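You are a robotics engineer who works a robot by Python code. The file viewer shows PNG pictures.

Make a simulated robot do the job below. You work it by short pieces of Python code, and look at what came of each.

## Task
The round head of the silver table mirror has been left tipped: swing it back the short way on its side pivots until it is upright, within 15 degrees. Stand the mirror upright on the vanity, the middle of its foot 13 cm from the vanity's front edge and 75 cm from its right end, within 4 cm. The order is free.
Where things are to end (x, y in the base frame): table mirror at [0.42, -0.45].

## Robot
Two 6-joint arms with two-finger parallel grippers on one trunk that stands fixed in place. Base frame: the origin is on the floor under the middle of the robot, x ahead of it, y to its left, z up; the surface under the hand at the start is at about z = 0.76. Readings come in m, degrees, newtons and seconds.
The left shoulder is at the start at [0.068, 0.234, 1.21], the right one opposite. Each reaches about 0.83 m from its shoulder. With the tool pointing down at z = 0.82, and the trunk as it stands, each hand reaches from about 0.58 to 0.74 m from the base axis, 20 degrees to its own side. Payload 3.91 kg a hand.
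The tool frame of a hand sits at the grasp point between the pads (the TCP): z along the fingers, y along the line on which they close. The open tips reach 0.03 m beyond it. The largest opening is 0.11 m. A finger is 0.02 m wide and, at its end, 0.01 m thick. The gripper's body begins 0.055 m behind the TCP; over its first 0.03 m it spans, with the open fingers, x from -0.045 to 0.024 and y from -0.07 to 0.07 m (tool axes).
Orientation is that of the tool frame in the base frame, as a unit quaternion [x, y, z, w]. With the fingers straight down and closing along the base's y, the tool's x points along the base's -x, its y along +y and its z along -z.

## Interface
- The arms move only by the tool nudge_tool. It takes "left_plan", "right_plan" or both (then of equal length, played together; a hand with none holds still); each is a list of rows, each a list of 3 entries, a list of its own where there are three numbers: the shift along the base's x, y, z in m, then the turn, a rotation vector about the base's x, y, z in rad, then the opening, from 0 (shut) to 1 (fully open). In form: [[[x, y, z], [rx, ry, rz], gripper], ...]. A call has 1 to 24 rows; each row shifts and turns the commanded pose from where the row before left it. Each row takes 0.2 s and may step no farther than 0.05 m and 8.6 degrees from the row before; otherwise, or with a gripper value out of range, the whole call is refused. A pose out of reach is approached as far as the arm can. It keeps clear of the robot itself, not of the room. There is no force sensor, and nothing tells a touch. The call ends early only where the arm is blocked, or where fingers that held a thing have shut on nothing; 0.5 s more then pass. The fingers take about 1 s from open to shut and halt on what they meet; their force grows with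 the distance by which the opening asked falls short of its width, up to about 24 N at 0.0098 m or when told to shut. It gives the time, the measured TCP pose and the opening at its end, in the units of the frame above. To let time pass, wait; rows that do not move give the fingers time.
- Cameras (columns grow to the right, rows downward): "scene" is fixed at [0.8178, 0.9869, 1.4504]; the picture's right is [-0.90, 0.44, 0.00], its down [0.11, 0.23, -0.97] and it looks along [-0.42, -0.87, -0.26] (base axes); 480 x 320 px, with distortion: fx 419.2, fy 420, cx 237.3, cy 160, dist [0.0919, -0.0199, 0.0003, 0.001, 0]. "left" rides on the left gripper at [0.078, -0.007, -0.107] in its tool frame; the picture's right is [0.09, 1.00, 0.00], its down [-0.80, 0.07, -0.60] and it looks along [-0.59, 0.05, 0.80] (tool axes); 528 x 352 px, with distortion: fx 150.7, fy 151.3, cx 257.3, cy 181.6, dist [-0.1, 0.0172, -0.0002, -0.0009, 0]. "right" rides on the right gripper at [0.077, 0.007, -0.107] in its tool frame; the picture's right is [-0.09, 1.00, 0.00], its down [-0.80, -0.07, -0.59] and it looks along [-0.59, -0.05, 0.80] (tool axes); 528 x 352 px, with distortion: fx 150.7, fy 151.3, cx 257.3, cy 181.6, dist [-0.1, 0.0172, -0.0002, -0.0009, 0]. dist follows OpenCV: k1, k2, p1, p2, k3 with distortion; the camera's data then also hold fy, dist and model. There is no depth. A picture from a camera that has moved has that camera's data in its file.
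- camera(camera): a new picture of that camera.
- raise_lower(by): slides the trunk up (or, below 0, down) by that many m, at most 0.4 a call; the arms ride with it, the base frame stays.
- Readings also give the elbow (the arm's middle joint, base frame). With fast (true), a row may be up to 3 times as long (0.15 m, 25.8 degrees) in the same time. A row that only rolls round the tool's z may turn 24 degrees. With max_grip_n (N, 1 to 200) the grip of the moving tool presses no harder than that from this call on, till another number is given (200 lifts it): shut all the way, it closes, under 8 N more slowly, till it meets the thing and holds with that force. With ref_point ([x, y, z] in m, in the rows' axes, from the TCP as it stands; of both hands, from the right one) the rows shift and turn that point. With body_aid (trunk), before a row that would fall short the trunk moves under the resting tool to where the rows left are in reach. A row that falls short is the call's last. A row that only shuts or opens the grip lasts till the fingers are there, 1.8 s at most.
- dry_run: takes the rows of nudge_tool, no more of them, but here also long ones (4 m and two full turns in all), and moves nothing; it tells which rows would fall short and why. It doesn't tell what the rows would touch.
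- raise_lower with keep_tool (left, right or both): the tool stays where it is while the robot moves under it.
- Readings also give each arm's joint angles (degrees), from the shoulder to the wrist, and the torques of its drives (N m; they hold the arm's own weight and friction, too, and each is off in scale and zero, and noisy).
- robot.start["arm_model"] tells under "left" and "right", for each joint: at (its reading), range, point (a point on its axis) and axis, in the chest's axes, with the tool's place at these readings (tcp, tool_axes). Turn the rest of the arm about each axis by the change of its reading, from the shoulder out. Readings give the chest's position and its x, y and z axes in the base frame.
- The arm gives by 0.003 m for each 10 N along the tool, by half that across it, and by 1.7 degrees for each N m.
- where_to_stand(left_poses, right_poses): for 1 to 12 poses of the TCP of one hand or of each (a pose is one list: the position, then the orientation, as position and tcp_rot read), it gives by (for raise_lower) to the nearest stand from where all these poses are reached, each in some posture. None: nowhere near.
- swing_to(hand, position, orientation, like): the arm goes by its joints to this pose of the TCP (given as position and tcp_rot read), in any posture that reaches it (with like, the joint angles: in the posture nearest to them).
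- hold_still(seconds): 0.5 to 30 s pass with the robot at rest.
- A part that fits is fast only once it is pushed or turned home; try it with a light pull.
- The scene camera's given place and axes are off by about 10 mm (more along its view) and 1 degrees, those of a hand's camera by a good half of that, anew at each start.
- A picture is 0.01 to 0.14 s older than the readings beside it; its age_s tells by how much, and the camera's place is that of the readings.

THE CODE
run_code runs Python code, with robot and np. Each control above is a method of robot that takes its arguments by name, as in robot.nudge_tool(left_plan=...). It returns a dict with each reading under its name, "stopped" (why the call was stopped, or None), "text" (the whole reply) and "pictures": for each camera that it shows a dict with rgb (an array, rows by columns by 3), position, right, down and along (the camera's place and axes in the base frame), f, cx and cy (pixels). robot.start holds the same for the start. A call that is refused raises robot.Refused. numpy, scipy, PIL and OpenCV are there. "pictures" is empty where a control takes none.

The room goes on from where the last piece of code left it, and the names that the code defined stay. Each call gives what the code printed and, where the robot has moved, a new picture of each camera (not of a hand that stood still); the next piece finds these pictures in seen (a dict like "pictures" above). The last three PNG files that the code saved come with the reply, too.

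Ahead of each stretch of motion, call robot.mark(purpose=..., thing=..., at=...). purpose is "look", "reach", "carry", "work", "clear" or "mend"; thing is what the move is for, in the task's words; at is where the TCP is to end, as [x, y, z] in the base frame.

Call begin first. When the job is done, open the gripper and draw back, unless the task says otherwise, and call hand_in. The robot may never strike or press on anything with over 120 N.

Request:
begin()

```text
The code runs in /workdir/runs/start0.
clock: 0.0
left_position: [0.4698, 0.6411, 1.2441]
left_tcp_rot: [0.0, 1.0, 0.0, -0.001]
left_opening: 0.1102
left_joint angles: [-45.0, 143.4, 0.0, 41.8, -22.0, 90.4, 143.5]
left_joint torques: [10.81, 9.67, 0.56, -5.81, -0.28, 0.13, 0.13]
left_elbow: [0.2383, 0.4637, 1.4137]
right_position: [0.3072, -0.3944, 1.2453]
right_tcp_rot: [0.0, 1.0, 0.0, 0.0]
right_opening: 0.1099
right_joint angles: [31.4, 116.0, 0.0, 121.4, -51.2, 102.4, -143.5]
right_joint torques: [3.96, 9.64, -0.18, -4.39, -0.08, 0.01, -0.04]
right_elbow: [0.0702, -0.5484, 1.3614]
trunk travel left (down, up): [-0.7, 0.24]
chest position: [0.0021, 0.0016, 1.205]
chest axes: [[1.0, 0.0002, -0.0028], [-0.0002, 1.0, -0.0003], [0.0028, 0.0003, 1.0]]
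at 0 s; pictures: scene, right, left
```

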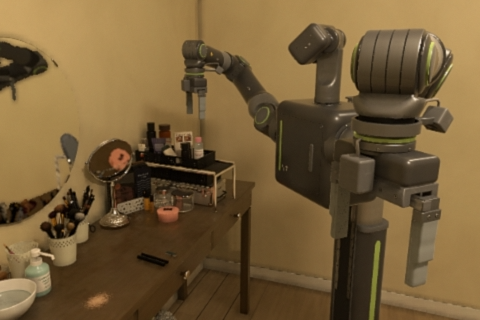

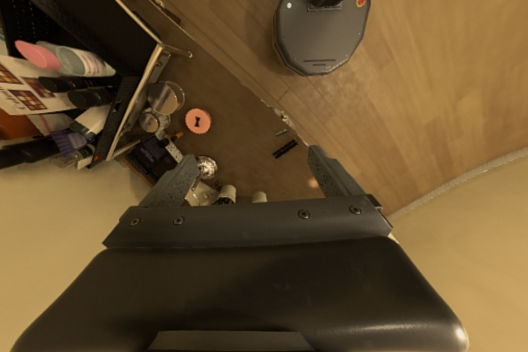

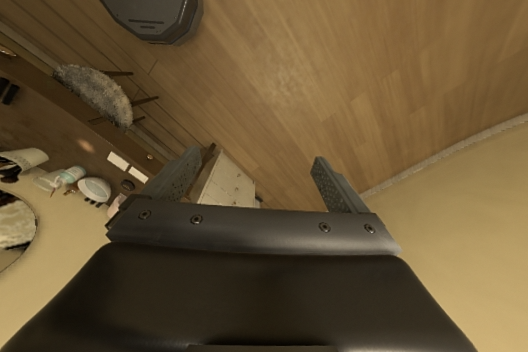

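```python
import cv2, json
from PIL import Image
S=robot.start
print(S.keys())
for k,p in S['pictures'].items():
    print(k,{a:(b if a!='rgb' else b.shape) for a,b in p.items()})
print(S['arm_model'])
def crop(p,box,s,name):
    im=Image.fromarray(p['rgb']).crop(box)
    im=im.resize((im.width*s,im.height*s),Image.BICUBIC); im.save(name)
crop(S['pictures']['scene'],(60,110,260,290),6,'a.png')
crop(S['pictures']['right'],(110,70,340,220),5,'b.png')
```

```text
dict_keys(['stopped', 'text', 'clock', 'left_position', 'left_tcp_rot', 'left_opening', 'left_joint angles', 'left_joint torques', 'left_elbow', 'right_position', 'right_tcp_rot', 'right_opening', 'right_joint angles', 'right_joint torques', 'right_elbow', 'trunk travel left (down, up)', 'chest position', 'chest axes', 'pictures', 'arm_model'])
scene {'position': array([0.8178, 0.9869, 1.4504]), 'right': array([-0.8998,  0.4362,  0.    ]), 'down': array([ 0.1115,  0.23  , -0.9668]), 'along': array([-0.4218, -0.8699, -0.2556]), 'f': 419.2, 'cx': 237.3, 'cy': 160.0, 'fy': 420.0, 'dist': array([ 0.0919, -0.0199,  0.0003,  0.001 ,  0.    ]), 'model': 'radial', 'age_s': 0.021, 'rgb': (320, 480, 3)}
right {'position': array([ 0.2299, -0.3865,  1.3519]), 'right': array([ 8.830e-02,  9.961e-01, -7.000e-04]), 'down': array([ 0.8008, -0.0706,  0.5948]), 'along': array([ 0.5924, -0.053 , -0.8039]), 'f': 150.7, 'cx': 257.3, 'cy': 181.6, 'fy': 151.3, 'dist': array([-0.1   ,  0.0172, -0.0002, -0.0009,  0.    ]), 'model': 'radial', 'age_s': 0.037, 'rgb': (352, 528, 3)}
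left {'position': array([0.3921, 0.6344, 1.3505]), 'right': array([-8.810e-02,  9.961e-01,  1.000e-04]), 'down': array([0.8009, 0.0707, 0.5947]), 'along': array([ 0.5924,  0.0524, -0.804 ]), 'f': 150.7, 'cx': 257.3, 'cy': 181.6, 'fy': 151.3, 'dist': array([-0.1   ,  0.0172, -0.0002, -0.0009,  0.    ]), 'model': 'radial', 'age_s': 0.027, 'rgb': (352, 528, 3)}
{'left': {'at': [-45.05, 143.41, 0.0, 41.79, -21.98, 90.38, 143.45], 'range': [[-66.0, 170.0], [-23.0, 147.0], [0.0, 0.0], [2.0, 144.0], [-164.0, 164.0], [-115.0, 115.0], [-172.0, 172.0]], 'point': [[0.0766, 0.1647, 0.0004], [0.0644, 0.2334, 0.0053], [0.111, 0.3008, 0.071], [0.2341, 0.4615, 0.2104], [0.304, 0.5227, 0.2299], [0.4624, 0.6401, 0.232], [0.4627, 0.6401, 0.177]], 'axis': [[0.0007, -0.9688, -0.2477], [0.7084, 0.1753, -0.6837], [0.0, 0.0, 0.0], [-0.5483, 0.7466, -0.3767], [-0.8034, -0.5953, -0.0104], [-0.5953, 0.8035, -0.0026], [-0.0047, -0.0002, 1.0]], 'slides': [False, False, False, False, False, False, False], 'tcp': [0.4633, 0.6402, 0.042], 'tool_axes': [[-1.0, 0.0002, -0.0047], [0.0002, 1.0, 0.0002], [0.0047, 0.0002, -1.0]]}, 'right': {'at': [31.38, 116.05, 0.0, 121.41, -51.23, 102.43, -143.47], 'range': [[-66.0, 170.0], [-23.0, 147.0], [0.0, 0.0], [2.0, 144.0], [-164.0, 164.0], [-115.0, 115.0], [-172.0, 172.0]], 'point': [[0.0766, -0.1653, 0.0004], [0.0856, -0.2347, 0.0028], [0.0744, -0.3298, 0.0458], [0.0652, -0.5492, 0.1564], [0.145, -0.5093, 0.189], [0.2994, -0.3945, 0.2322], [0.2997, -0.3946, 0.1772]], 'axis': [[-0.0007, -0.969, 0.2471], [-0.8523, -0.1287, -0.5069], [0.0, 0.0, 0.0], [-0.512, 0.4035, 0.7583], [0.7832, 0.5819, 0.2191], [-0.5957, 0.8032, -0.0039], [0.0055, -0.0007, -1.0]], 'slides': [False, False, False, False, False, False, False], 'tcp': [0.3005, -0.3947, 0.0422], 'tool_axes': [[-1.0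, -0.0006, -0.0055], [-0.0006, 1.0, -0.0007], [0.0055, -0.0007, -1.0]]}}
at 0 s; pictures: a.png, b.png
```

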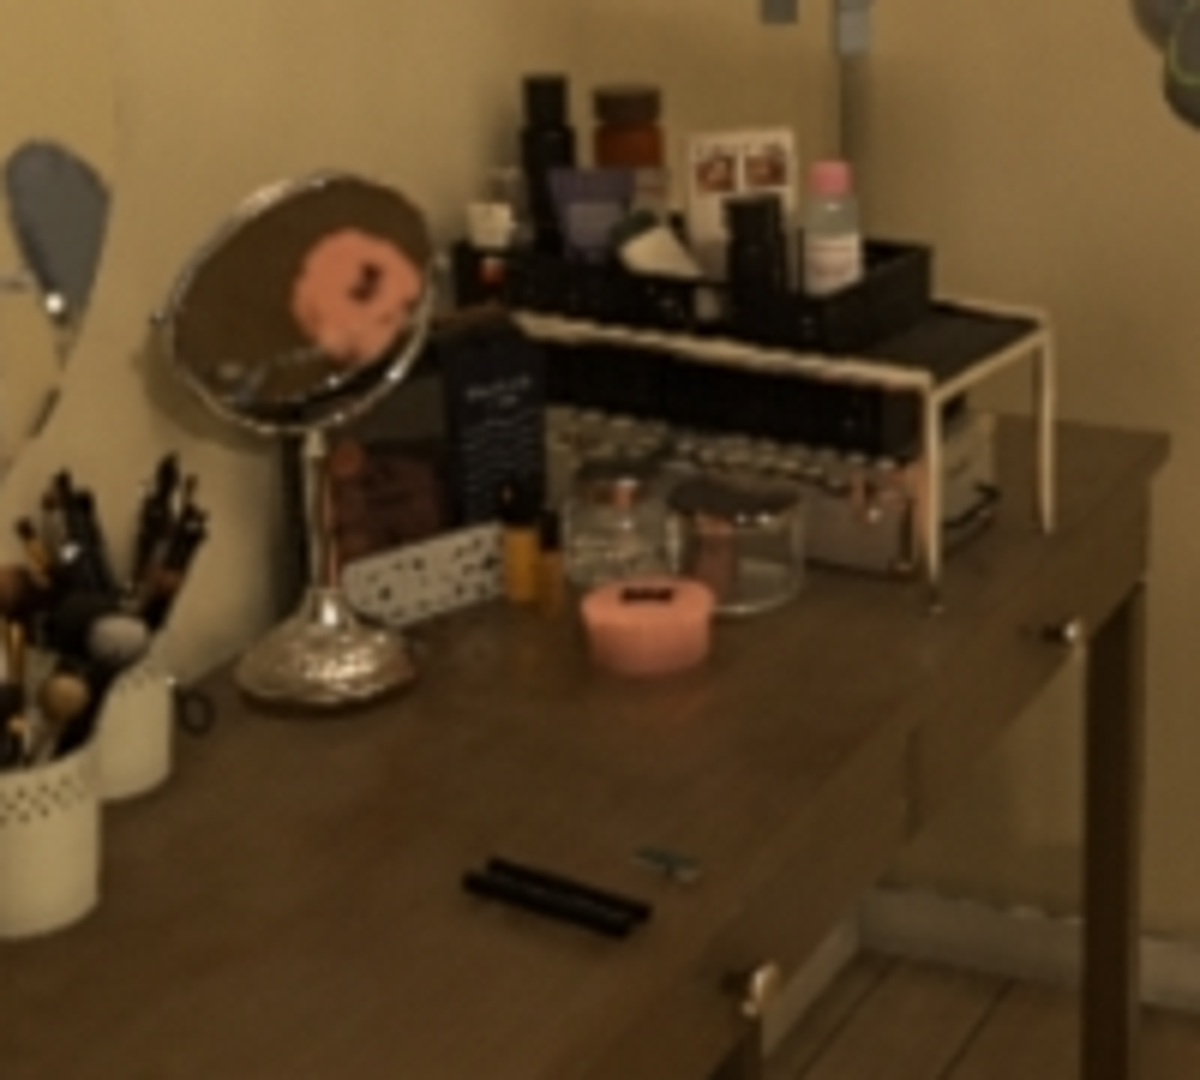

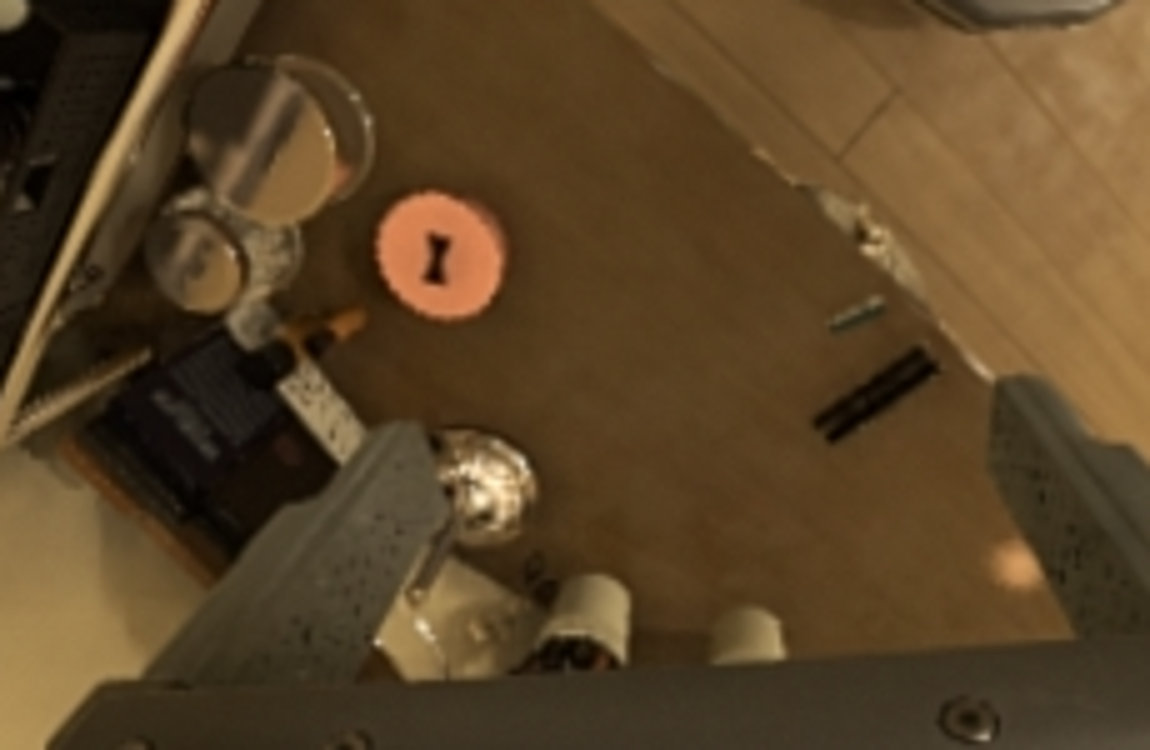

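```python
from scipy.spatial.transform import Rotation as Rot
from scipy.optimize import least_squares
np.set_printoptions(precision=4,suppress=True)
def Kof(p): return np.array([[p['f'],0,p['cx']],[0,p.get('fy',p['f']),p['cy']],[0,0,1.]])
def Rof(p): return np.array([p['right'],p['down'],p['along']])
def ray(p,uv):
    n=cv2.undistortPointsIter(np.array([[uv]],float),Kof(p),np.array(p['dist']),None,None,(3,100,1e-9))[0,0]
    d=Rof(p).T@np.array([n[0],n[1],1]); return d/np.linalg.norm(d)
def onz(p,uv,z):
    d=ray(p,uv);o=np.array(p['position']);return o+d*(z-o[2])/d[2]
def proj(p,X):
    X=np.atleast_2d(np.array(X,float)); c=(X-p['position'])@Rof(p).T
    return cv2.projectPoints(c,np.zeros(3),np.zeros(3),Kof(p),np.array(p['dist']))[0][:,0]
def tri(obs):
    A=np.zeros((3,3));b=np.zeros(3)
    for p,uv in obs:
        d=ray(p,uv);M=np.eye(3)-np.outer(d,d);A+=M;b+=M@p['position']
    X=np.linalg.solve(A,b);return X,[proj(p,X)[0]-uv for p,uv in obs]
sc=S['pictures']['scene'];r0=S['pictures']['right'];l0=S['pictures']['left']
A=lambda x,y:(60+(x+.5)/6-.5,110+(y+.5)/6-.5)
B=lambda x,y:(110+(x+.5)/5-.5,70+(y+.5)/5-.5)
print('puff bow',tri([(sc,A(647,595)),(r0,B(436,258))]))
print('pens',tri([(sc,A(478,873)),(r0,B(822,430))]),tri([(sc,A(636,920)),(r0,B(930,360))]))
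print('clip',tri([(sc,A(668,862)),(r0,B(857,314))]))
print('foot',tri([(sc,A(325,672)),(r0,B(476,485))]))
for z in (.76,):
  print('foot',onz(sc,A(325,675),z),onz(r0,B(476,485),z))
  print('edge',onz(sc,A(1168,436),z),onz(sc,A(580,1075),z),onz(sc,A(1000,415),z),onz(r0,B(590,0),z),onz(r0,B(985,378),z))
  print('cups',onz(sc,A(110,780),z),onz(r0,B(595,595),z),onz(sc,A(20,910),z),onz(r0,B(748,628),z))
```

```text
puff bow (array([ 0.3555, -0.6193,  0.8022]), [array([1.8024, 0.5721]), array([-0.4628,  2.1167])])
pens (array([ 0.539 , -0.3434,  0.7625]), [array([2.0371, 0.7367]), array([-0.5127,  1.5874])]) (array([ 0.4773, -0.2517,  0.7645]), [array([0.9983, 0.2346]), array([-0.2833,  0.753 ])])
clip (array([ 0.4379, -0.3124,  0.7616]), [array([1.7145, 0.3669]), array([-0.5076,  1.4462])])
foot (array([ 0.5662, -0.6617,  0.7662]), [array([2.0882, 1.2356]), array([-0.566 ,  1.9877])])
foot [ 0.57   -0.6881  0.76  ] [ 0.5596 -0.6588  0.76  ]
edge [-0.2    -0.9037  0.76  ] [ 0.5462 -0.1251  0.76  ] [-0.0907 -1.0262  0.76  ] [ 0.2042 -0.4821  0.76  ] [ 0.4953 -0.202   0.76  ]
cups [ 0.7169 -0.5813  0.76  ] [ 0.6972 -0.5746  0.76  ] [ 0.7781 -0.4297  0.76  ] [ 0.7549 -0.4234  0.76  ]
at 0 s; pictures: none, as the robot has not moved
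```

```python
def nearvert(p,uv,xy):
    d=ray(p,uv);o=np.array(p['position']);t=((np.array(xy)-o[:2])@d[:2])/(d[:2]@d[:2]);return o+t*d
F=(0.568,-0.668)
for n,q in dict(c=(300,293),top=(330,172),bot=(300,432),stemtop=(315,440),stembot=(325,595),dome=(325,622),l=(236,675),r=(416,675)).items(): print(n,nearvert(sc,A(*q),F))
zc=nearvert(sc,A(300,293),F)[2]
print(onz(sc,A(160,325),zc),onz(sc,A(442,262),zc))
ims=[robot.camera(camera='scene')['pictures']['scene']['rgb'].astype(float) for i in range(6)]
avg=np.mean(ims,0)
def up(rgb,box,s,name,g=0.7):
    a=(255*(np.clip(rgb,0,255)/255.)**g).astype(np.uint8)
    im=Image.fromarray(a).crop(box); im=im.resize((im.width*s,im.height*s),Image.LANCZOS); im.save(name); return im
up(avg,(70,130,160,240),10,'a.png')
up(avg,(0,0,480,320),3,'c.png')
up(r0['rgb'],(170,140,280,215),10,'b.png',1)
```

```text
c [ 0.5701 -0.6683  1.0345]
top [ 0.5461 -0.6644  1.1133]
bot [ 0.5769 -0.6693  0.9404]
stemtop [ 0.568 -0.668  0.934]
stembot [ 0.5691 -0.6682  0.8251]
dome [ 0.5704 -0.6684  0.8059]
l [ 0.6284 -0.6749  0.7765]
r [ 0.5151 -0.6583  0.7608]
[ 0.6605 -0.6249  1.0345] [ 0.4691 -0.7129  1.0345]
at 0 s; pictures: a.png, c.png, b.png
```

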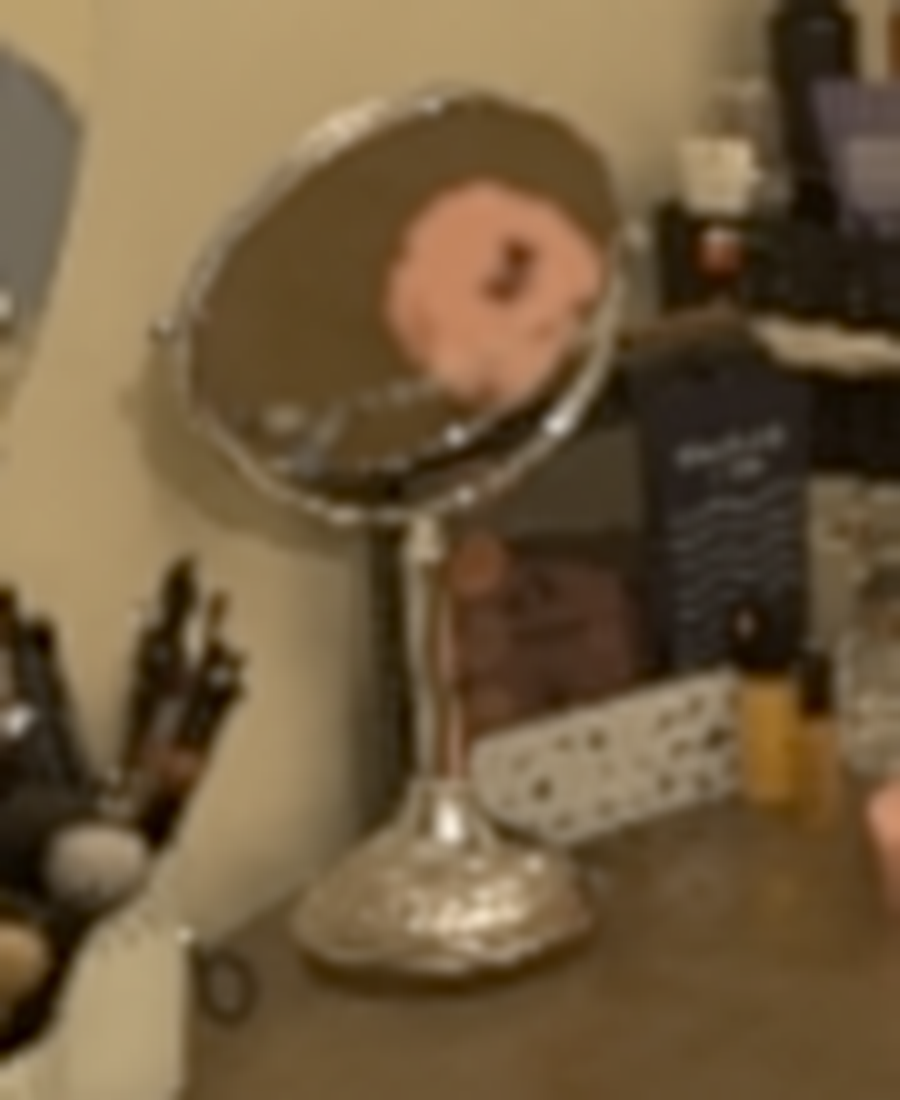

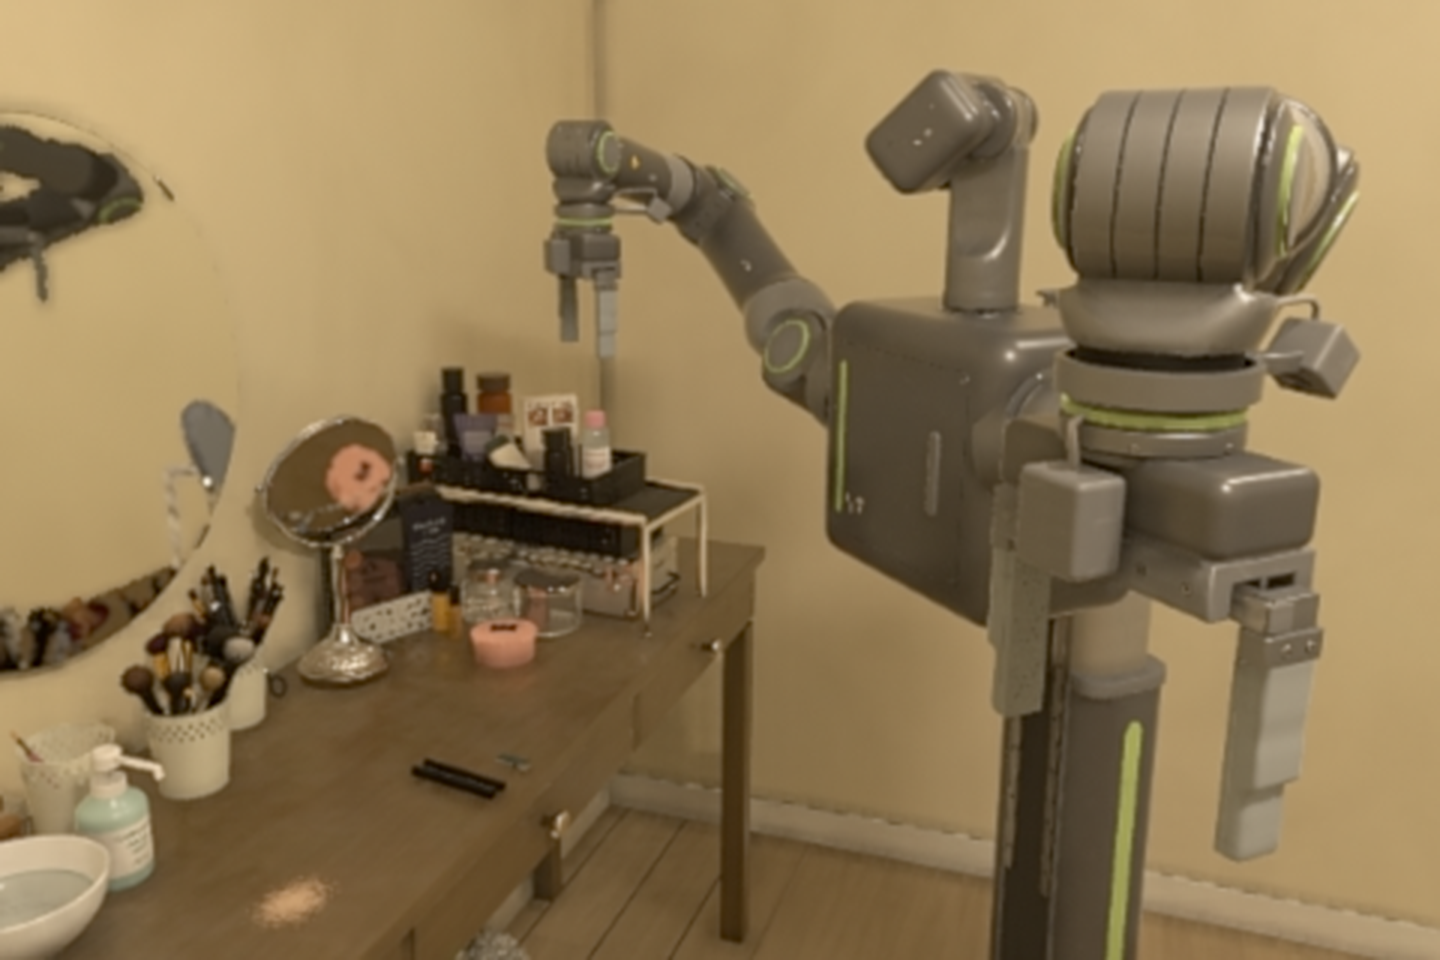

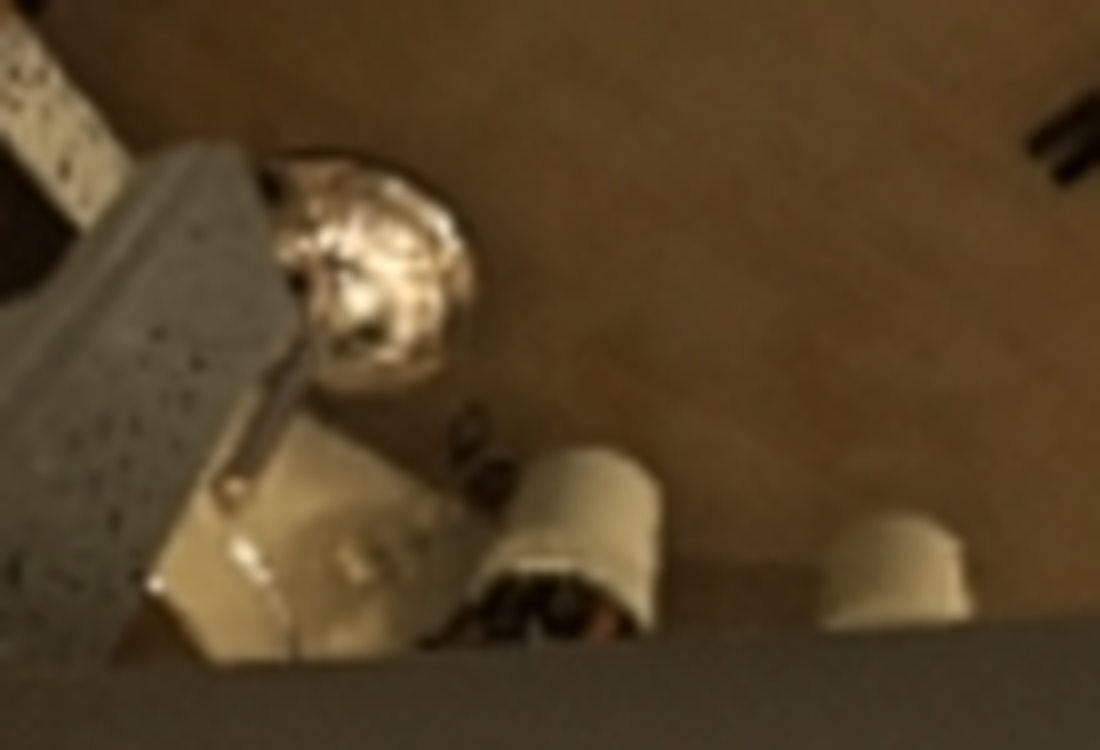

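```python
def mk(x0,y0,s): return lambda x,y:(x0+(x+.5)/s-.5,y0+(y+.5)/s-.5)
A2=mk(70,130,10)
rim=[A2(*q) for q in [(460,92),(340,125),(245,215),(195,320),(190,390),(300,470),(380,460),(455,435),(540,375),(600,295),(618,230),(590,150),(530,105)]]
def head(C,R,yaw,tilt,n=360,off=0):
    a=np.array([np.cos(yaw),np.sin(yaw),0]);f=np.array([-np.sin(yaw),np.cos(yaw),0]) # f toward room
    u=np.cos(tilt)*np.array([0,0,1])+np.sin(tilt)*f; nn=np.cos(tilt)*f-np.sin(tilt)*np.array([0,0,1])
    t=np.linspace(0,2*np.pi,n)
    return np.array(C)+off*nn+R*(np.outer(np.cos(t),a)+np.outer(np.sin(t),u))
def dcurve(P,pts): return np.array([np.min(np.linalg.norm(P-q,axis=1)) for q in pts])
def res(x):
    C=[x[0],-0.668,x[1]];P=proj(sc,head(C,x[2],x[3],x[4],2000))
    a=np.array([np.cos(x[3]),np.sin(x[3]),0])
    return np.r_[dcurve(P,rim),proj(sc,C+a*x[5])[0]-A2(163,330),proj(sc,C-a*x[5])[0]-A2(635,235)]
for t0 in (0.6,-0.9):
    r=least_squares(res,[.57,1.035,.09,.45,t0,.105],diff_step=1e-3);print(r.x,np.degrees(r.x[3:5]),r.cost)
```

```text
[0.5668 1.0358 0.0884 0.32   0.4188 0.0989] [18.3364 23.9981] 1.1647672904957345
[ 0.5691  1.0394  0.0824 -0.4539 -0.8095  0.0909] [-26.0043 -46.3785] 35.37579181093108
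at 0 s; pictures: none, as the robot has not moved
```

```python
M=S['arm_model']['right']
CP=np.array(S['chest position']);CA=np.array(S['chest axes']).T
def fk(q,dz=0):
    R=np.eye(3);t=np.zeros(3);pts=[]
    for i in range(7):
        p=np.array(M['point'][i]);ax=np.array(M['axis'][i])
        pts.append(R@p+t)
        if np.linalg.norm(ax)>0:
            Ri=Rot.from_rotvec(ax/np.linalg.norm(ax)*np.radians(q[i]-M['at'][i])).as_matrix()
            t=R@(p-Ri@p)+t;R=R@Ri
    P=R@np.array(M['tcp'])+t;T=R@np.array(M['tool_axes']).T
    o=CP+[0,0,dz]
    return CA@P+o,CA@T,np.array([CA@p+o for p in pts])
print(fk(M['at'])[:2])
idx=[0,1,3,4,5,6];lo=np.array(M['range'])[idx,0];hi=np.array(M['range'])[idx,1]
def full(x): q=np.zeros(7);q[idx]=x;return q
def ik(P,T,q0,dz=0):
    def f(x):
        p,t,_=fk(full(x),dz);return np.r_[p-P,0.2*Rot.from_matrix(t@T.T).as_rotvec()]
    r=least_squares(f,np.clip(np.array(q0)[idx],lo+1e-3,hi-1e-3),bounds=(lo,hi),x_scale=50,gtol=1e-12);return full(r.x),np.linalg.norm(r.fun)
def ori(az,p,roll=0):
    a,p=np.radians([az,p]);z=np.array([np.cos(p)*np.cos(a),np.cos(p)*np.sin(a),-np.sin(p)]);x=np.array([np.sin(p)*np.cos(a),np.sin(p)*np.sin(a),np.cos(p)])
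    return np.c_[x,np.cross(z,x),z]@Rot.from_euler('z',roll,degrees=True).as_matrix()
rng=np.random.default_rng(0)
def allik(P,T,dz=0):
    out=[]
    for k in range(10):
        q,e=ik(np.array(P),T,M['at'] if k==0 else full(rng.uniform(lo,hi)),dz)
        if e<1e-3 and not any(np.abs(q-o).max()<2 for o in out): out.append(q)
    return out
for P in ([.568,-.668,.88],[.42,-.45,.88]):
  for az in (-65,-50):
    for roll in (0,180):
        print(P,az,roll,[(q.round(0),fk(q)[2][3].round(2)) for q in allik(P,ori(az,20,roll))])
print(proj(sc,l0['position'])*3,proj(sc,r0['position'])*3)
R0=lambda x,y:(x,y)
print('rack corner',tri([(sc,A(932,385)),(r0,(160,46))]),'leg',tri([(sc,A(935,605)),(r0,(191,55))]))
print('pinkcap',tri([(sc,A(830,168)),(r0,(22,48))]))
print('back edge',onz(sc,A2(200,950),.76),onz(sc,A2(290,895),.76), onz(r0,mk(170,140,10)(310,415),.76),onz(r0,mk(170,140,10)(450,500),.76))
```

```text
(array([ 0.3028, -0.393 ,  1.2465]), array([[-1.    , -0.0008,  0.0027],
       [-0.0008,  1.    , -0.001 ],
       [-0.0027, -0.001 , -1.    ]]))
[0.568, -0.668, 0.88] -65 0 [(array([ 19.,  39.,   0.,  67., 151.,  58.,  76.]), array([ 0.21, -0.45,  0.96]))]
[0.568, -0.668, 0.88] -65 180 [(array([  19.,   39.,    0.,   67.,  151.,   58., -104.]), array([ 0.21, -0.45,  0.96])), (array([ 19.,  39.,   0.,  67., -29., -58.,  76.]), array([ 0.21, -0.45,  0.96]))]
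[0.568, -0.668, 0.88] -50 0 [(array([  13.,   44.,    0.,   72.,  -19.,  -44., -111.]), array([ 0.17, -0.47,  0.96])), (array([ 13.,  44.,   0.,  72., 161.,  44.,  69.]), array([ 0.17, -0.47,  0.96]))]
[0.568, -0.668, 0.88] -50 180 [(array([ 13.,  44.,   0.,  72., -19., -44.,  69.]), array([ 0.17, -0.47,  0.96])), (array([  13.,   44.,    0.,   72.,  161.,   44., -111.]), array([ 0.17, -0.47,  0.96]))]
[0.42, -0.45, 0.88] -65 0 [(array([ -5.,  12.,   0., 116., 129.,  79.,  63.]), array([ 0.07, -0.3 ,  0.86])), (array([  -5.,   12.,    0.,  116.,  -51.,  -79., -117.]), array([ 0.07, -0.3 ,  0.86]))]
[0.42, -0.45, 0.88] -65 180 [(array([ -5.,  12.,   0., 116., -51., -79.,  63.]), array([ 0.07, -0.3 ,  0.86]))]
[0.42, -0.45, 0.88] -50 0 [(array([ -12.,   18.,    0.,  120.,  -40.,  -67., -120.]), array([ 0.02, -0.34,  0.88])), (array([-12.,  18.,   0., 120., 140.,  67.,  60.]), array([ 0.02, -0.34,  0.88]))]
[0.42, -0.45, 0.88] -50 180 [(array([ -12.,   18.,    0.,  120.,  140.,   67., -120.]), array([ 0.02, -0.34,  0.88])), (array([-12.,  18.,   0., 120., -40., -67.,  60.]), array([ 0.02, -0.34,  0.88]))]
[[1286.241   399.9099]] [[651.698  233.4933]]
rack corner (array([ 0.1512, -0.5969,  0.9361]), [array([ 1.066 , -0.0004]), array([-0.0042,  2.3302])]) leg (array([ 0.1551, -0.5885,  0.7732]), [array([ 0.9656, -0.0042]), array([-0.1314,  1.4597])])
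pinkcap (array([ 0.162 , -0.7523,  1.063 ]), [array([1.9461, 0.4631]), array([3.1824, 7.6362])])
back edge [ 0.6609 -0.7066  0.76  ] [ 0.6204 -0.7492  0.76  ] [ 0.6381 -0.7044  0.76  ] [ 0.6972 -0.6482  0.76  ]
at 0 s; pictures: none, as the robot has not moved
```

```python
T1=ori(-65,15);P1=np.array([.568,-.668,1.02])-0.18*np.array([np.cos(np.radians(-65)),np.sin(np.radians(-65)),0])
q1,e=ik(P1,T1,[13,44,0,72,-19,-44,-111]);print(P1,q1,e)
q0=np.array(M['at'])
for s in np.linspace(0,1,11):
    p,t,pts=fk(q0+(q1-q0)*s);print(round(s,1),p.round(3),t[:,2].round(2),'elbow',pts[3].round(2),'wrist',pts[5].round(2))
def pinch(C,yaw,tilt,r=0.078,phi=0,flip=False):
    y,t=np.radians([yaw,tilt]);a=np.array([np.cos(y),np.sin(y),0]);f=np.array([-np.sin(y),np.cos(y),0])
    u=np.cos(t)*np.array([0,0,1])+np.sin(t)*f
    ph=np.radians(phi);w=np.cos(ph)*u+np.sin(ph)*a;x=np.cos(ph)*a-np.sin(ph)*u
    if flip:x=-x
    return np.array(C)+r*w,np.c_[x,np.cross(-w,x),-w]
for yaw in (22,42):
  for flip in (0,1):
    for tilt in (27,0):
        P,T=pinch([.42,-.45,1.035],yaw,tilt,flip=flip);print(yaw,flip,tilt,[(q.round(0),fk(q)[2][3].round(2)) for q in allik(P,T)])
```

```text
[ 0.4919 -0.5049  1.02  ] [  12.8555   30.9371    0.      116.6296  -36.6361  -94.1549 -124.6601] 1.3184072877790273e-16
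0.0 [ 0.303 -0.393  1.246] [ 0. -0. -1.] elbow [ 0.07 -0.55  1.36] wrist [ 0.3  -0.39  1.44]
0.1 [ 0.362 -0.34   1.231] [ 0.2   0.36 -0.91] elbow [ 0.1  -0.57  1.32] wrist [ 0.32 -0.41  1.4 ]
0.2 [ 0.412 -0.294  1.243] [ 0.36  0.65 -0.67] elbow [ 0.12 -0.58  1.27] wrist [ 0.34 -0.42  1.37]
0.3 [ 0.455 -0.269  1.273] [ 0.49  0.82 -0.31] elbow [ 0.14 -0.58  1.23] wrist [ 0.36 -0.42  1.33]
0.4 [ 0.493 -0.274  1.307] [0.6  0.8  0.07] elbow [ 0.16 -0.58  1.18] wrist [ 0.38 -0.43  1.29]
0.5 [ 0.524 -0.309  1.329] [0.7 0.6 0.4] elbow [ 0.17 -0.56  1.13] wrist [ 0.39 -0.42  1.25]
0.6 [ 0.548 -0.365  1.324] [0.77 0.26 0.58] elbow [ 0.18 -0.55  1.08] wrist [ 0.4  -0.41  1.21]
0.7 [ 0.561 -0.428  1.286] [ 0.8  -0.14  0.59] elbow [ 0.19 -0.52  1.03] wrist [ 0.41 -0.4   1.17]
0.8 [ 0.557 -0.481  1.214] [ 0.76 -0.51  0.41] elbow [ 0.19 -0.49  0.99] wrist [ 0.41 -0.38  1.14]
0.9 [ 0.534 -0.51   1.121] [ 0.63 -0.77  0.1 ] elbow [ 0.18 -0.45  0.95] wrist [ 0.42 -0.36  1.1 ]
1.0 [ 0.492 -0.505  1.02 ] [ 0.41 -0.88 -0.26] elbow [ 0.18 -0.41  0.92] wrist [ 0.41 -0.34  1.07]
22 0 27 []
22 0 0 [(array([-23., 141.,   0., 106., -44.,  56., -16.]), array([ 0.17, -0.46,  1.45])), (array([-23., 141.,   0., 106., 136., -56., 164.]), array([ 0.17, -0.46,  1.45]))]
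22 1 27 []
22 1 0 [(array([-23., 141.,   0., 106., -44.,  56., 164.]), array([ 0.17, -0.46,  1.45])), (array([-23., 141.,   0., 106., 136., -56., -16.]), array([ 0.17, -0.46,  1.45]))]
42 0 27 [(array([-14., 139.,   0., 132., -94.,  49.,  15.]), array([ 0.14, -0.46,  1.46]))]
42 0 0 [(array([-23., 141.,   0., 106., -44.,  56., -36.]), array([ 0.17, -0.46,  1.45])), (array([-23., 141.,   0., 106., 136., -56., 144.]), array([ 0.17, -0.46,  1.45]))]
42 1 27 [(array([-14., 139.,   0., 132.,  86., -49.,  15.]), array([ 0.14, -0.46,  1.46]))]
42 1 0 [(array([-23., 141.,   0., 106., 136., -56., -36.]), array([ 0.17, -0.46,  1.45]))]
at 0 s; pictures: none, as the robot has not moved
```

```python
from scipy.spatial.transform import Slerp
rackc=np.array([.151,-.597,.936])
print('rack far',onz(sc,A(520,320),.936),onz(r0,(110,160),.936),onz(sc,A(1045,320),.936))
def segd(p,a,b):
    t=np.clip((p-a)@(b-a)/((b-a)@(b-a)),0,1);return np.linalg.norm(p-a-t*(b-a))
def clear(q,dz):
    pts=fk(q,dz)[2];return min(segd(rackc,pts[i],pts[j]) for i,j in((1,3),(3,4),(4,5)))
for dz in (0.05,.1,.15,.2):
  for az,p in ((-65,15),(-65,30),(-50,20),(-40,30)):
    q,e=ik(np.array([.568,-.668,.877]),ori(az,p),[13,44,0,72,-19,-44,-111],dz)
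    q2,e2=ik(np.array([.42,-.45,.877]),ori(az+15,p),q,dz)
    print(dz,az,p,q.round(0),round(e,3),fk(q,dz)[2][3].round(2),round(clear(q,dz),3),'|',q2.round(0),fk(q2,dz)[2][3].round(2))
  for yaw in (22,40):
   for phi in (0,-45,45):
    o=[]
    for tilt in (27,0):
        P,T=pinch([.42,-.45,1.035],yaw,tilt,phi=phi);q,e=ik(P,T,[-20,130,0,106,-44,56,-16],dz);o.append((q.round(0),round(e,3),fk(q,dz)[2][3].round(2)))
    print('   pinch',yaw,phi,o)
```

```text
rack far [ 0.374  -0.9013  0.936 ] [ 0.4023 -0.9029  0.936 ] [ 0.0071 -0.7231  0.936 ]
0.05 -65 15 [ 20.  34.   0.  55. -46. -50. -90.] 0.0 [ 0.22 -0.42  0.99] 0.196 | [ -14.   13.    0.  109.  -55.  -54. -108.] [ 0.01 -0.31  0.92]
0.05 -65 30 [  21.   38.    0.   59.  -20.  -55. -108.] 0.0 [ 0.22 -0.44  1.01] 0.185 | [ -11.   18.    0.  115.  -31.  -68. -120.] [ 0.03 -0.34  0.93]
0.05 -50 20 [  14.   39.    0.   62.  -29.  -37. -104.] 0.0 [ 0.18 -0.45  1.  ] 0.155 | [ -18.   22.    0.  113.  -35.  -45. -117.] [-0.02 -0.36  0.94]
0.05 -40 30 [  13.   45.    0.   65.    2.  -34. -130.] 0.0 [ 0.17 -0.48  1.02] 0.137 | [ -19.   32.    0.  116.  -11.  -47. -130.] [-0.02 -0.42  0.97]
   pinch 22 0 [(array([-27., 147.,   0., 130., -97.,  40.,  39.]), np.float64(0.025), array([ 0.2 , -0.43,  1.52])), (array([-32., 143.,   0., 107., -43.,  46., -17.]), np.float64(0.0), array([ 0.2 , -0.45,  1.49]))]
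   pinch 22 -45 [(array([ -29.,  102.,    0.,  144., -164.,   57.,   55.]), np.float64(0.056), array([ 0.08, -0.58,  1.32])), (array([-27., 107.,   0., 114., -71.,  23., -15.]), np.float64(0.089), array([ 0.1 , -0.57,  1.35]))]
   pinch 22 45 [(array([-33., 147.,   0., 113., -63.,  54.,  10.]), np.float64(0.157), array([ 0.22, -0.44,  1.5 ])), (array([-39., 147.,   0.,  99., -38.,  62., -22.]), np.float64(0.138), array([ 0.23, -0.44,  1.49]))]
   pinch 40 0 [(array([ -28.,  147.,    0.,  133., -107.,   39.,   33.]), np.float64(0.0), array([ 0.2 , -0.43,  1.51])), (array([-32., 143.,   0., 107., -43.,  46., -35.]), np.float64(0.0), array([ 0.2 , -0.45,  1.49]))]
   pinch 40 -45 [(array([ -33.,  103.,    0.,  131., -164.,   30.,   41.]), np.float64(0.09), array([ 0.08, -0.58,  1.33])), (array([-32., 107.,   0.,  96., -17.,  45., -84.]), np.float64(0.062), array([ 0.1 , -0.57,  1.35]))]
   pinch 40 45 [(array([-30., 147.,   0., 123., -83.,  51.,  12.]), np.float64(0.145), array([ 0.21, -0.43,  1.51])), (array([-34., 147.,   0., 109., -54.,  55., -26.]), np.float64(0.14), array([ 0.22, -0.44,  1.5 ]))]
0.1 -65 15 [ 24.  31.   0.  39. -58. -43. -76.] 0.0 [ 0.24 -0.4   1.04] 0.233 | [-13.  11.   0.  99. -63. -49. -98.] [ 0.01 -0.3   0.97]
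0.1 -65 30 [  24.   35.    0.   47.  -27.  -47. -101.] 0.0 [ 0.24 -0.42  1.05] 0.222 | [ -12.   15.    0.  106.  -36.  -60. -116.] [ 0.02 -0.33  0.97]
0.1 -50 20 [ 17.  35.   0.  50. -42. -30. -92.] 0.0 [ 0.2  -0.43  1.04] 0.187 | [ -18.   18.    0.  103.  -44.  -37. -110.] [-0.01 -0.34  0.98]
0.1 -40 30 [  15.   40.    0.   54.   -5.  -25. -127.] 0.0 [ 0.18 -0.46  1.05] 0.169 | [ -19.   27.    0.  107.  -15.  -38. -130.] [-0.02 -0.39  1.  ]
   pinch 22 0 [(array([ -37.,  147.,    0.,  130., -112.,   35.,   53.]), np.float64(0.036), array([ 0.23, -0.44,  1.54])), (array([-42., 147.,   0., 107., -39.,  35., -20.]), np.float64(0.0), array([ 0.24, -0.44,  1.53]))]
   pinch 22 -45 [(array([ -32.,   93.,    0.,  139., -164.,   49.,   45.]), np.float64(0.039), array([ 0.05, -0.58,  1.33])), (array([ -45.,  107.,    0.,  116., -105.,   -3.,   11.]), np.float64(0.057), array([ 0.09, -0.57,  1.39]))]
   pinch 22 45 [(array([-39., 147.,   0., 114., -65.,  47.,  13.]), np.float64(0.167), array([ 0.23, -0.44,  1.54])), (array([-45., 147.,   0., 101., -38.,  54., -23.]), np.float64(0.148), array([ 0.25, -0.44,  1.52]))]
   pinch 40 0 [(array([ -38.,  147.,    0.,  132., -126.,   35.,   48.]), np.float64(0.011), array([ 0.23, -0.44,  1.54])), (array([-42., 147.,   0., 107., -39.,  35., -38.]), np.float64(0.0), array([ 0.24, -0.44,  1.53]))]
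   pinch 40 -45 [(array([-55., 107.,   0., 123., -59., -26., -71.]), np.float64(0.05), array([ 0.09, -0.57,  1.39])), (array([ -42.,  107.,    0.,  100.,   -4.,   33., -101.]), np.float64(0.037), array([ 0.09, -0.57,  1.4 ]))]
   pinch 40 45 [(array([-37., 147.,   0., 123., -89.,  44.,  17.]), np.float64(0.156), array([ 0.23, -0.44,  1.54])), (array([-40., 147.,   0., 110., -56.,  47., -25.]), np.float64(0.149), array([ 0.24, -0.44,  1.54]))]
0.15 -65 15 [ 36.  28.   0.   7. -86. -37. -45.] 0.006 [ 0.31 -0.38  1.13] 0.294 | [  24.    7.    0.    2. -118.  -77.  -19.] [ 0.24 -0.27  1.05]
0.15 -65 30 [ 30.  31.   0.  27. -41. -36. -87.] 0.0 [ 0.27 -0.4   1.11] 0.269 | [ -11.   13.    0.   96.  -42.  -52. -109.] [ 0.03 -0.31  1.02]
0.15 -50 20 [ 24.  32.   0.  30. -71. -23. -64.] 0.0 [ 0.24 -0.41  1.09] 0.229 | [-16.  16.   0.  93. -57. -31. -98.] [-0.   -0.33  1.03]
0.15 -40 30 [  20.   37.    0.   38.  -19.  -14. -116.] 0.0 [ 0.21 -0.44  1.1 ] 0.207 | [ -17.   22.    0.   97.  -22.  -29. -127.] [-0.01 -0.37  1.04]
   pinch 22 0 [(array([ -46.,  147.,    0.,  129., -130.,   30.,   67.]), np.float64(0.05), array([ 0.25, -0.44,  1.57])), (array([-50., 147.,   0., 108., -36.,  25., -24.]), np.float64(0.013), array([ 0.26, -0.45,  1.56]))]
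   pinch 22 -45 [(array([ -35.,   81.,    0.,  132., -164.,   40.,   32.]), np.float64(0.022), array([ 0.01, -0.58,  1.32])), (array([-52., 107.,   0., 116., -88., -10.,  -9.]), np.float64(0.019), array([ 0.09, -0.57,  1.44]))]
   pinch 22 45 [(array([-46., 147.,   0., 114., -68.,  39.,  15.]), np.float64(0.18), array([ 0.25, -0.44,  1.57])), (array([-50., 147.,   0., 102., -37.,  46., -24.]), np.float64(0.16), array([ 0.26, -0.45,  1.56]))]
   pinch 40 0 [(array([ -49.,  147.,    0.,  131., -145.,   32.,   65.]), np.float64(0.027), array([ 0.26, -0.45,  1.56])), (array([-50., 147.,   0., 108., -36.,  25., -42.]), np.float64(0.013), array([ 0.26, -0.45,  1.56]))]
   pinch 40 -45 [(array([-58., 107.,   0., 120., -68., -24., -63.]), np.float64(0.011), array([ 0.09, -0.57,  1.44])), (array([ -49.,  107.,    0.,  105.,    9.,   24., -117.]), np.float64(0.005), array([ 0.09, -0.57,  1.44]))]
   pinch 40 45 [(array([-44., 147.,   0., 123., -97.,  37.,  24.]), np.float64(0.169), array([ 0.25, -0.44,  1.57])), (array([-46., 147.,   0., 110., -58.,  39., -24.]), np.float64(0.162), array([ 0.25, -0.44,  1.57]))]
0.2 -65 15 [ 34.  27.   0.   7. -87. -34. -42.] 0.036 [ 0.29 -0.38  1.16] 0.298 | [  22.    7.    0.    2. -119.  -72.  -17.] [ 0.23 -0.27  1.09]
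0.2 -65 30 [ 36.  30.   0.   7. -62. -26. -65.] 0.02 [ 0.3  -0.39  1.18] 0.309 | [  25.    7.    0.    2. -109.  -62.  -25.] [ 0.25 -0.27  1.1 ]
0.2 -50 20 [  32.   30.    0.    7. -108.  -22.  -27.] 0.02 [ 0.28 -0.39  1.16] 0.272 | [-13.  14.   0.  80. -75. -27. -80.] [ 0.01 -0.32  1.07]
0.2 -40 30 [  32.   33.    0.    7. -136.   -9.   -3.] 0.009 [ 0.28 -0.41  1.17] 0.265 | [ -15.   19.    0.   86.  -33.  -21. -118.] [ 0.   -0.35  1.08]
   pinch 22 0 [(array([ -55.,  147.,    0.,  126., -149.,   27.,   84.]), np.float64(0.068), array([ 0.27, -0.45,  1.59])), (array([-58., 147.,   0., 107., -27.,  16., -36.]), np.float64(0.031), array([ 0.28, -0.45,  1.58]))]
   pinch 22 -45 [(array([ -35.,   67.,    0.,  127., -164.,   34.,   17.]), np.float64(0.007), array([-0.04, -0.55,  1.3 ])), (array([-38.,  84.,   0., 114., -96.,  13., -15.]), np.float64(0.0), array([ 0.01, -0.58,  1.38]))]
   pinch 22 45 [(array([-52., 147.,   0., 113., -72.,  31.,  18.]), np.float64(0.195), array([ 0.26, -0.45,  1.6 ])), (array([-56., 147.,   0., 102., -36.,  38., -27.]), np.float64(0.176), array([ 0.27, -0.45,  1.59]))]
   pinch 40 0 [(array([ -58.,  147.,    0.,  127., -164.,   30.,   80.]), np.float64(0.046), array([ 0.28, -0.45,  1.58])), (array([-58., 147.,   0., 107., -27.,  16., -54.]), np.float64(0.031), array([ 0.28, -0.45,  1.58]))]
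   pinch 40 -45 [(array([ -40.,   78.,    0.,  117., -135.,    9.,  -14.]), np.float64(0.0), array([-0.02, -0.57,  1.36])), (array([-30.,  81.,   0., 102., -56.,  33., -68.]), np.float64(0.0), array([ 0.02, -0.58,  1.36]))]
   pinch 40 45 [(array([ -51.,  147.,    0.,  121., -106.,   31.,   32.]), np.float64(0.185), array([ 0.26, -0.45,  1.6 ])), (array([-53., 147.,   0., 110., -59.,  31., -23.]), np.float64(0.177), array([ 0.27, -0.45,  1.6 ]))]
at 0 s; pictures: none, as the robot has not moved
```

```python
def interp(P0,T0,P1,T1,n,ease=True):
    sl=Slerp([0,1],Rot.from_matrix([T0,T1]));s=np.arange(1,n+1)/n
    if ease: s=0.5*s+0.5*(1-np.cos(np.pi*s))/2
    return [(np.array(P0)+(np.array(P1)-P0)*k,sl(k).as_matrix()) for k in s]
def sim(path,q,dz=0,ev=2):
    for i,(P,T) in enumerate(path):
        q,e=ik(P,T,q,dz)
        if i%ev==ev-1 or i==len(path)-1: print(i,P.round(3),q.round(0),round(e,3),'elb',fk(q,dz)[2][3].round(2),round(clear(q,dz),3))
    return q
def rows(P0,T0,path,g):
    out=[];g=np.broadcast_to(g,len(path))
    for (P,T),gi in zip(path,g):
        out.append([(P-P0).tolist(),Rot.from_matrix(T@T0.T).as_rotvec().tolist(),float(gi)]);P0,T0=P,T
    return out
hd=lambda az:np.array([np.cos(np.radians(az)),np.sin(np.radians(az)),0])
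P0=np.array(S['right_position']);T0=Rot.from_quat(S['right_tcp_rot']).as_matrix()
T1=ori(-65,22,180);P1=np.array([.568,-.668,1.02])-0.17*hd(-65)
pa=interp(P0,T0,P1,T1,20)
q=sim(pa,M['at'])
Tg=ori(-65,18,180);Pg=np.array([.568,-.668,.878])
q=sim(interp(P1,T1,Pg,Tg,4),q)
Tp=ori(-45,18,180);Pp=np.array([.42,-.45,.878])
q=sim(interp(Pg,Tg,Pp,Tp,4),q)
Pb=Pp-0.08*hd(-45)
q=sim(interp(Pp,Tp,Pb,Tp,2),q)
Pn,Tn=pinch([.42,-.45,1.035],43,26,r=0.14)
q=sim(interp(Pb,Tp,Pn,Tn,20),q)
print(robot.dry_run(right_plan=rows(P0,T0,pa,1))['text'])
```

```text
1 [ 0.319 -0.402  1.231] [  35.  107.    0.  123.  -60.  107. -135.] 0.0 elb [ 0.1  -0.57  1.32] 0.378
3 [ 0.335 -0.412  1.212] [  31.  107.    0.  125.  -68.  103. -131.] 0.004 elb [ 0.1  -0.57  1.32] 0.377
5 [ 0.355 -0.425  1.188] [  26.  107.    0.  129.  -78.   97. -124.] 0.006 elb [ 0.1  -0.57  1.32] 0.375
7 [ 0.378 -0.439  1.161] [  18.  107.    0.  132.  -92.   91. -115.] 0.003 elb [ 0.1  -0.57  1.31] 0.373
9 [ 0.402 -0.454  1.133] [  -4.  126.    0.  133. -104.   66.  -96.] 0.0 elb [ 0.11 -0.52  1.41] 0.434
11 [ 0.426 -0.469  1.104] [ -23.  142.    0.  132. -121.   53.  -66.] 0.0 elb [ 0.17 -0.46  1.46] 0.428
13 [ 0.448 -0.484  1.077] [ -34.  147.    0.  129. -136.   54.  -43.] 0.013 elb [ 0.22 -0.44  1.45] 0.4
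15 [ 0.468 -0.496  1.053] [ -41.  147.    0.  126. -146.   56.  -30.] 0.036 elb [ 0.24 -0.44  1.43] 0.372
17 [ 0.484 -0.506  1.034] [ -47.  147.    0.  123. -152.   58.  -21.] 0.056 elb [ 0.25 -0.44  1.42] 0.353
19 [ 0.496 -0.514  1.02 ] [ -50.  147.    0.  121. -155.   59.  -16.] 0.072 elb [ 0.26 -0.45  1.41] 0.34
1 [ 0.532 -0.591  0.949] [ -64.  147.    0.  103. -164.   47.   -8.] 0.091 elb [ 0.29 -0.46  1.36] 0.294
3 [ 0.568 -0.668  0.878] [ -66.  147.    0.   93. -158.   34.  -13.] 0.148 elb [ 0.29 -0.46  1.35] 0.311
1 [ 0.494 -0.559  0.878] [ -66.  147.    0.  109. -164.   47.  -10.] 0.119 elb [ 0.29 -0.46  1.35] 0.273
3 [ 0.42  -0.45   0.878] [ -60.  147.    0.  130. -164.   57.  -13.] 0.136 elb [ 0.28 -0.46  1.38] 0.292
1 [ 0.363 -0.393  0.878] [ -58.  147.    0.  141. -164.   64.  -11.] 0.151 elb [ 0.28 -0.45  1.38] 0.308
1 [ 0.364 -0.394  0.896] [ -57.  147.    0.  142. -164.   65.   -6.] 0.135 elb [ 0.27 -0.45  1.38] 0.312
3 [ 0.366 -0.395  0.92 ] [ -56.  147.    0.  143. -164.   67.    2.] 0.114 elb [ 0.27 -0.45  1.39] 0.319
5 [ 0.367 -0.396  0.95 ] [ -54.  147.    0.  144. -164.   68.   11.] 0.09 elb [ 0.27 -0.45  1.39] 0.325
7 [ 0.369 -0.398  0.983] [ -52.  147.    0.  144. -163.   66.   21.] 0.07 elb [ 0.26 -0.45  1.4 ] 0.333
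9 [ 0.371 -0.399  1.019] [ -39.  147.    0.  144. -145.   58.   21.] 0.052 elb [ 0.23 -0.44  1.44] 0.372
11 [ 0.373 -0.401  1.055] [ -28.  147.    0.  144. -129.   54.   19.] 0.033 elb [ 0.2  -0.43  1.46] 0.409
13 [ 0.374 -0.402  1.089] [ -19.  147.    0.  143. -113.   51.   17.] 0.017 elb [ 0.17 -0.43  1.48] 0.44
15 [ 0.376 -0.403  1.119] [-12. 147.   0. 139. -97.  50.  12.] 0.004 elb [ 0.14 -0.43  1.49] 0.459
17 [ 0.377 -0.404  1.143] [ -5. 142.   0. 136. -87.  54.   7.] 0.0 elb [ 0.11 -0.45  1.48] 0.458
19 [ 0.378 -0.405  1.161] [  1. 137.   0. 133. -81.  59.   5.] 0.0 elb [ 0.1  -0.47  1.46] 0.455
right hand would fall short: row 3, 5, 7, 16, 17, 18, 19, 20 (row 3: the arm can't take that pose from this posture; short by 0.013 m and 4.0 degrees; another posture of the arm reaches the last pose; with body_aid the robot looks for a place from which the rows are in reach)
at 0 s; pictures: scene
```

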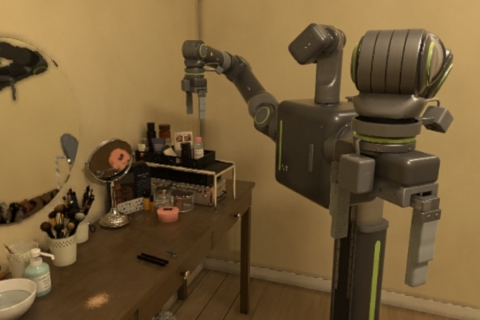

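```python
import time;t=time.time()
for dz in (-.25,-.15,-.05):
  for az in (-75,-60,-45,-30):
    for p in (15,30):
        q,e=ik(Pg,ori(az,p,180),[-40,140,0,100,-140,45,-30],dz)
        q2,e2=ik(Pp,ori(az+15,p,180),q,dz)
        print(dz,az,p,q.round(0),round(e,3),fk(q,dz)[2][3].round(2),'|',q2.round(0),round(e2,3))
print(time.time()-t)
```

```text
-0.25 -75 15 [ -51.  147.    0.   89. -136.   48.  -38.] 0.053 [ 0.26 -0.45  1.15] | [ -31.  147.    0.  143. -148.   82.  -23.] 0.043
-0.25 -75 30 [ -49.  147.    0.   84. -113.   38.  -57.] 0.043 [ 0.26 -0.45  1.16] | [ -23.  147.    0.  139. -132.   67.  -33.] 0.027
-0.25 -60 15 [ -53.  147.    0.   89. -149.   45.  -32.] 0.02 [ 0.27 -0.45  1.15] | [ -35.  147.    0.  144. -160.   83.  -23.] 0.013
-0.25 -60 30 [ -50.  147.    0.   84. -123.   32.  -56.] 0.013 [ 0.26 -0.45  1.16] | [ -25.  145.    0.  142. -143.   67.  -35.] 0.0
-0.25 -45 15 [ -53.  144.    0.   89. -164.   41.  -27.] 0.005 [ 0.26 -0.46  1.14] | [  -8.   98.    0.  144. -164.   80.  -81.] 0.022
-0.25 -45 30 [ -48.  142.    0.   85. -140.   24.  -53.] 0.0 [ 0.24 -0.47  1.15] | [  -6.  107.    0.  144. -147.   76.  -78.] 0.007
-0.25 -30 15 [ -42.  134.    0.   90. -164.   25.  -47.] 0.041 [ 0.2  -0.5   1.15] | [  -9.   98.    0.  144. -164.   72.  -86.] 0.041
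-0.25 -30 30 [ -45.  135.    0.   84. -164.   13.  -46.] 0.001 [ 0.21 -0.5   1.14] | [  -9.  107.    0.  143. -152.   68.  -84.] 0.037
-0.15 -75 15 [ -62.  147.    0.   90. -149.   44.  -20.] 0.082 [ 0.28 -0.46  1.22] | [ -51.  147.    0.  140. -164.   82.   -9.] 0.072
-0.15 -75 30 [ -60.  147.    0.   85. -131.   31.  -35.] 0.067 [ 0.28 -0.46  1.22] | [ -44.  147.    0.  138. -152.   66.  -15.] 0.051
-0.15 -60 15 [ -65.  147.    0.   89. -164.   44.  -13.] 0.053 [ 0.29 -0.46  1.21] | [ -48.  147.    0.  140. -164.   78.  -16.] 0.055
-0.15 -60 30 [ -62.  147.    0.   85. -149.   28.  -26.] 0.039 [ 0.28 -0.46  1.22] | [ -47.  147.    0.  139. -164.   68.  -16.] 0.025
-0.15 -45 15 [ -63.  147.    0.   88. -164.   39.  -19.] 0.045 [ 0.28 -0.46  1.21] | [ -44.  147.    0.  140. -164.   72.  -24.] 0.067
-0.15 -45 30 [ -64.  147.    0.   83. -164.   25.  -20.] 0.015 [ 0.29 -0.46  1.21] | [ -44.  147.    0.  139. -164.   62.  -26.] 0.03
-0.15 -30 15 [ -62.  147.    0.   87. -164.   31.  -26.] 0.072 [ 0.28 -0.46  1.22] | [ -13.   80.    0.  138. -164.   64. -104.] 0.056
-0.15 -30 30 [ -63.  147.    0.   81. -164.   16.  -29.] 0.04 [ 0.28 -0.46  1.21] | [ -20.   88.    0.  138. -164.   60.  -96.] 0.014
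-0.05 -75 15 [ -66.  147.    0.   92. -152.   39.  -14.] 0.129 [ 0.29 -0.46  1.3 ] | [ -59.  147.    0.  133. -164.   70.   -6.] 0.117
-0.05 -75 30 [ -66.  147.    0.   88. -142.   27.  -20.] 0.109 [ 0.29 -0.46  1.3 ] | [ -58.  147.    0.  132. -164.   59.   -5.] 0.088
-0.05 -60 15 [ -66.  147.    0.   93. -163.   39.  -12.] 0.112 [ 0.29 -0.46  1.3 ] | [ -56.  147.    0.  134. -164.   66.  -14.] 0.112
-0.05 -60 30 [ -66.  147.    0.   89. -157.   26.  -17.] 0.092 [ 0.29 -0.46  1.3 ] | [ -56.  147.    0.  132. -164.   55.  -15.] 0.079
-0.05 -45 15 [ -66.  147.    0.   91. -164.   34.  -18.] 0.108 [ 0.29 -0.46  1.3 ] | [ -53.  147.    0.  133. -164.   60.  -23.] 0.122
-0.05 -45 30 [ -66.  147.    0.   88. -164.   23.  -19.] 0.084 [ 0.29 -0.46  1.3 ] | [ -53.  147.    0.  131. -164.   50.  -25.] 0.085
-0.05 -30 15 [ -66.  147.    0.   88. -164.   28.  -25.] 0.121 [ 0.29 -0.46  1.3 ] | [ -50.  147.    0.  133. -164.   52.  -33.] 0.14
-0.05 -30 30 [ -66.  147.    0.   85. -164.   17.  -28.] 0.093 [ 0.29 -0.46  1.3 ] | [ -20.   63.    0.  128. -164.   52. -123.] 0.024
0.933495283126831
at 0 s; pictures: none, as the robot has not moved
```

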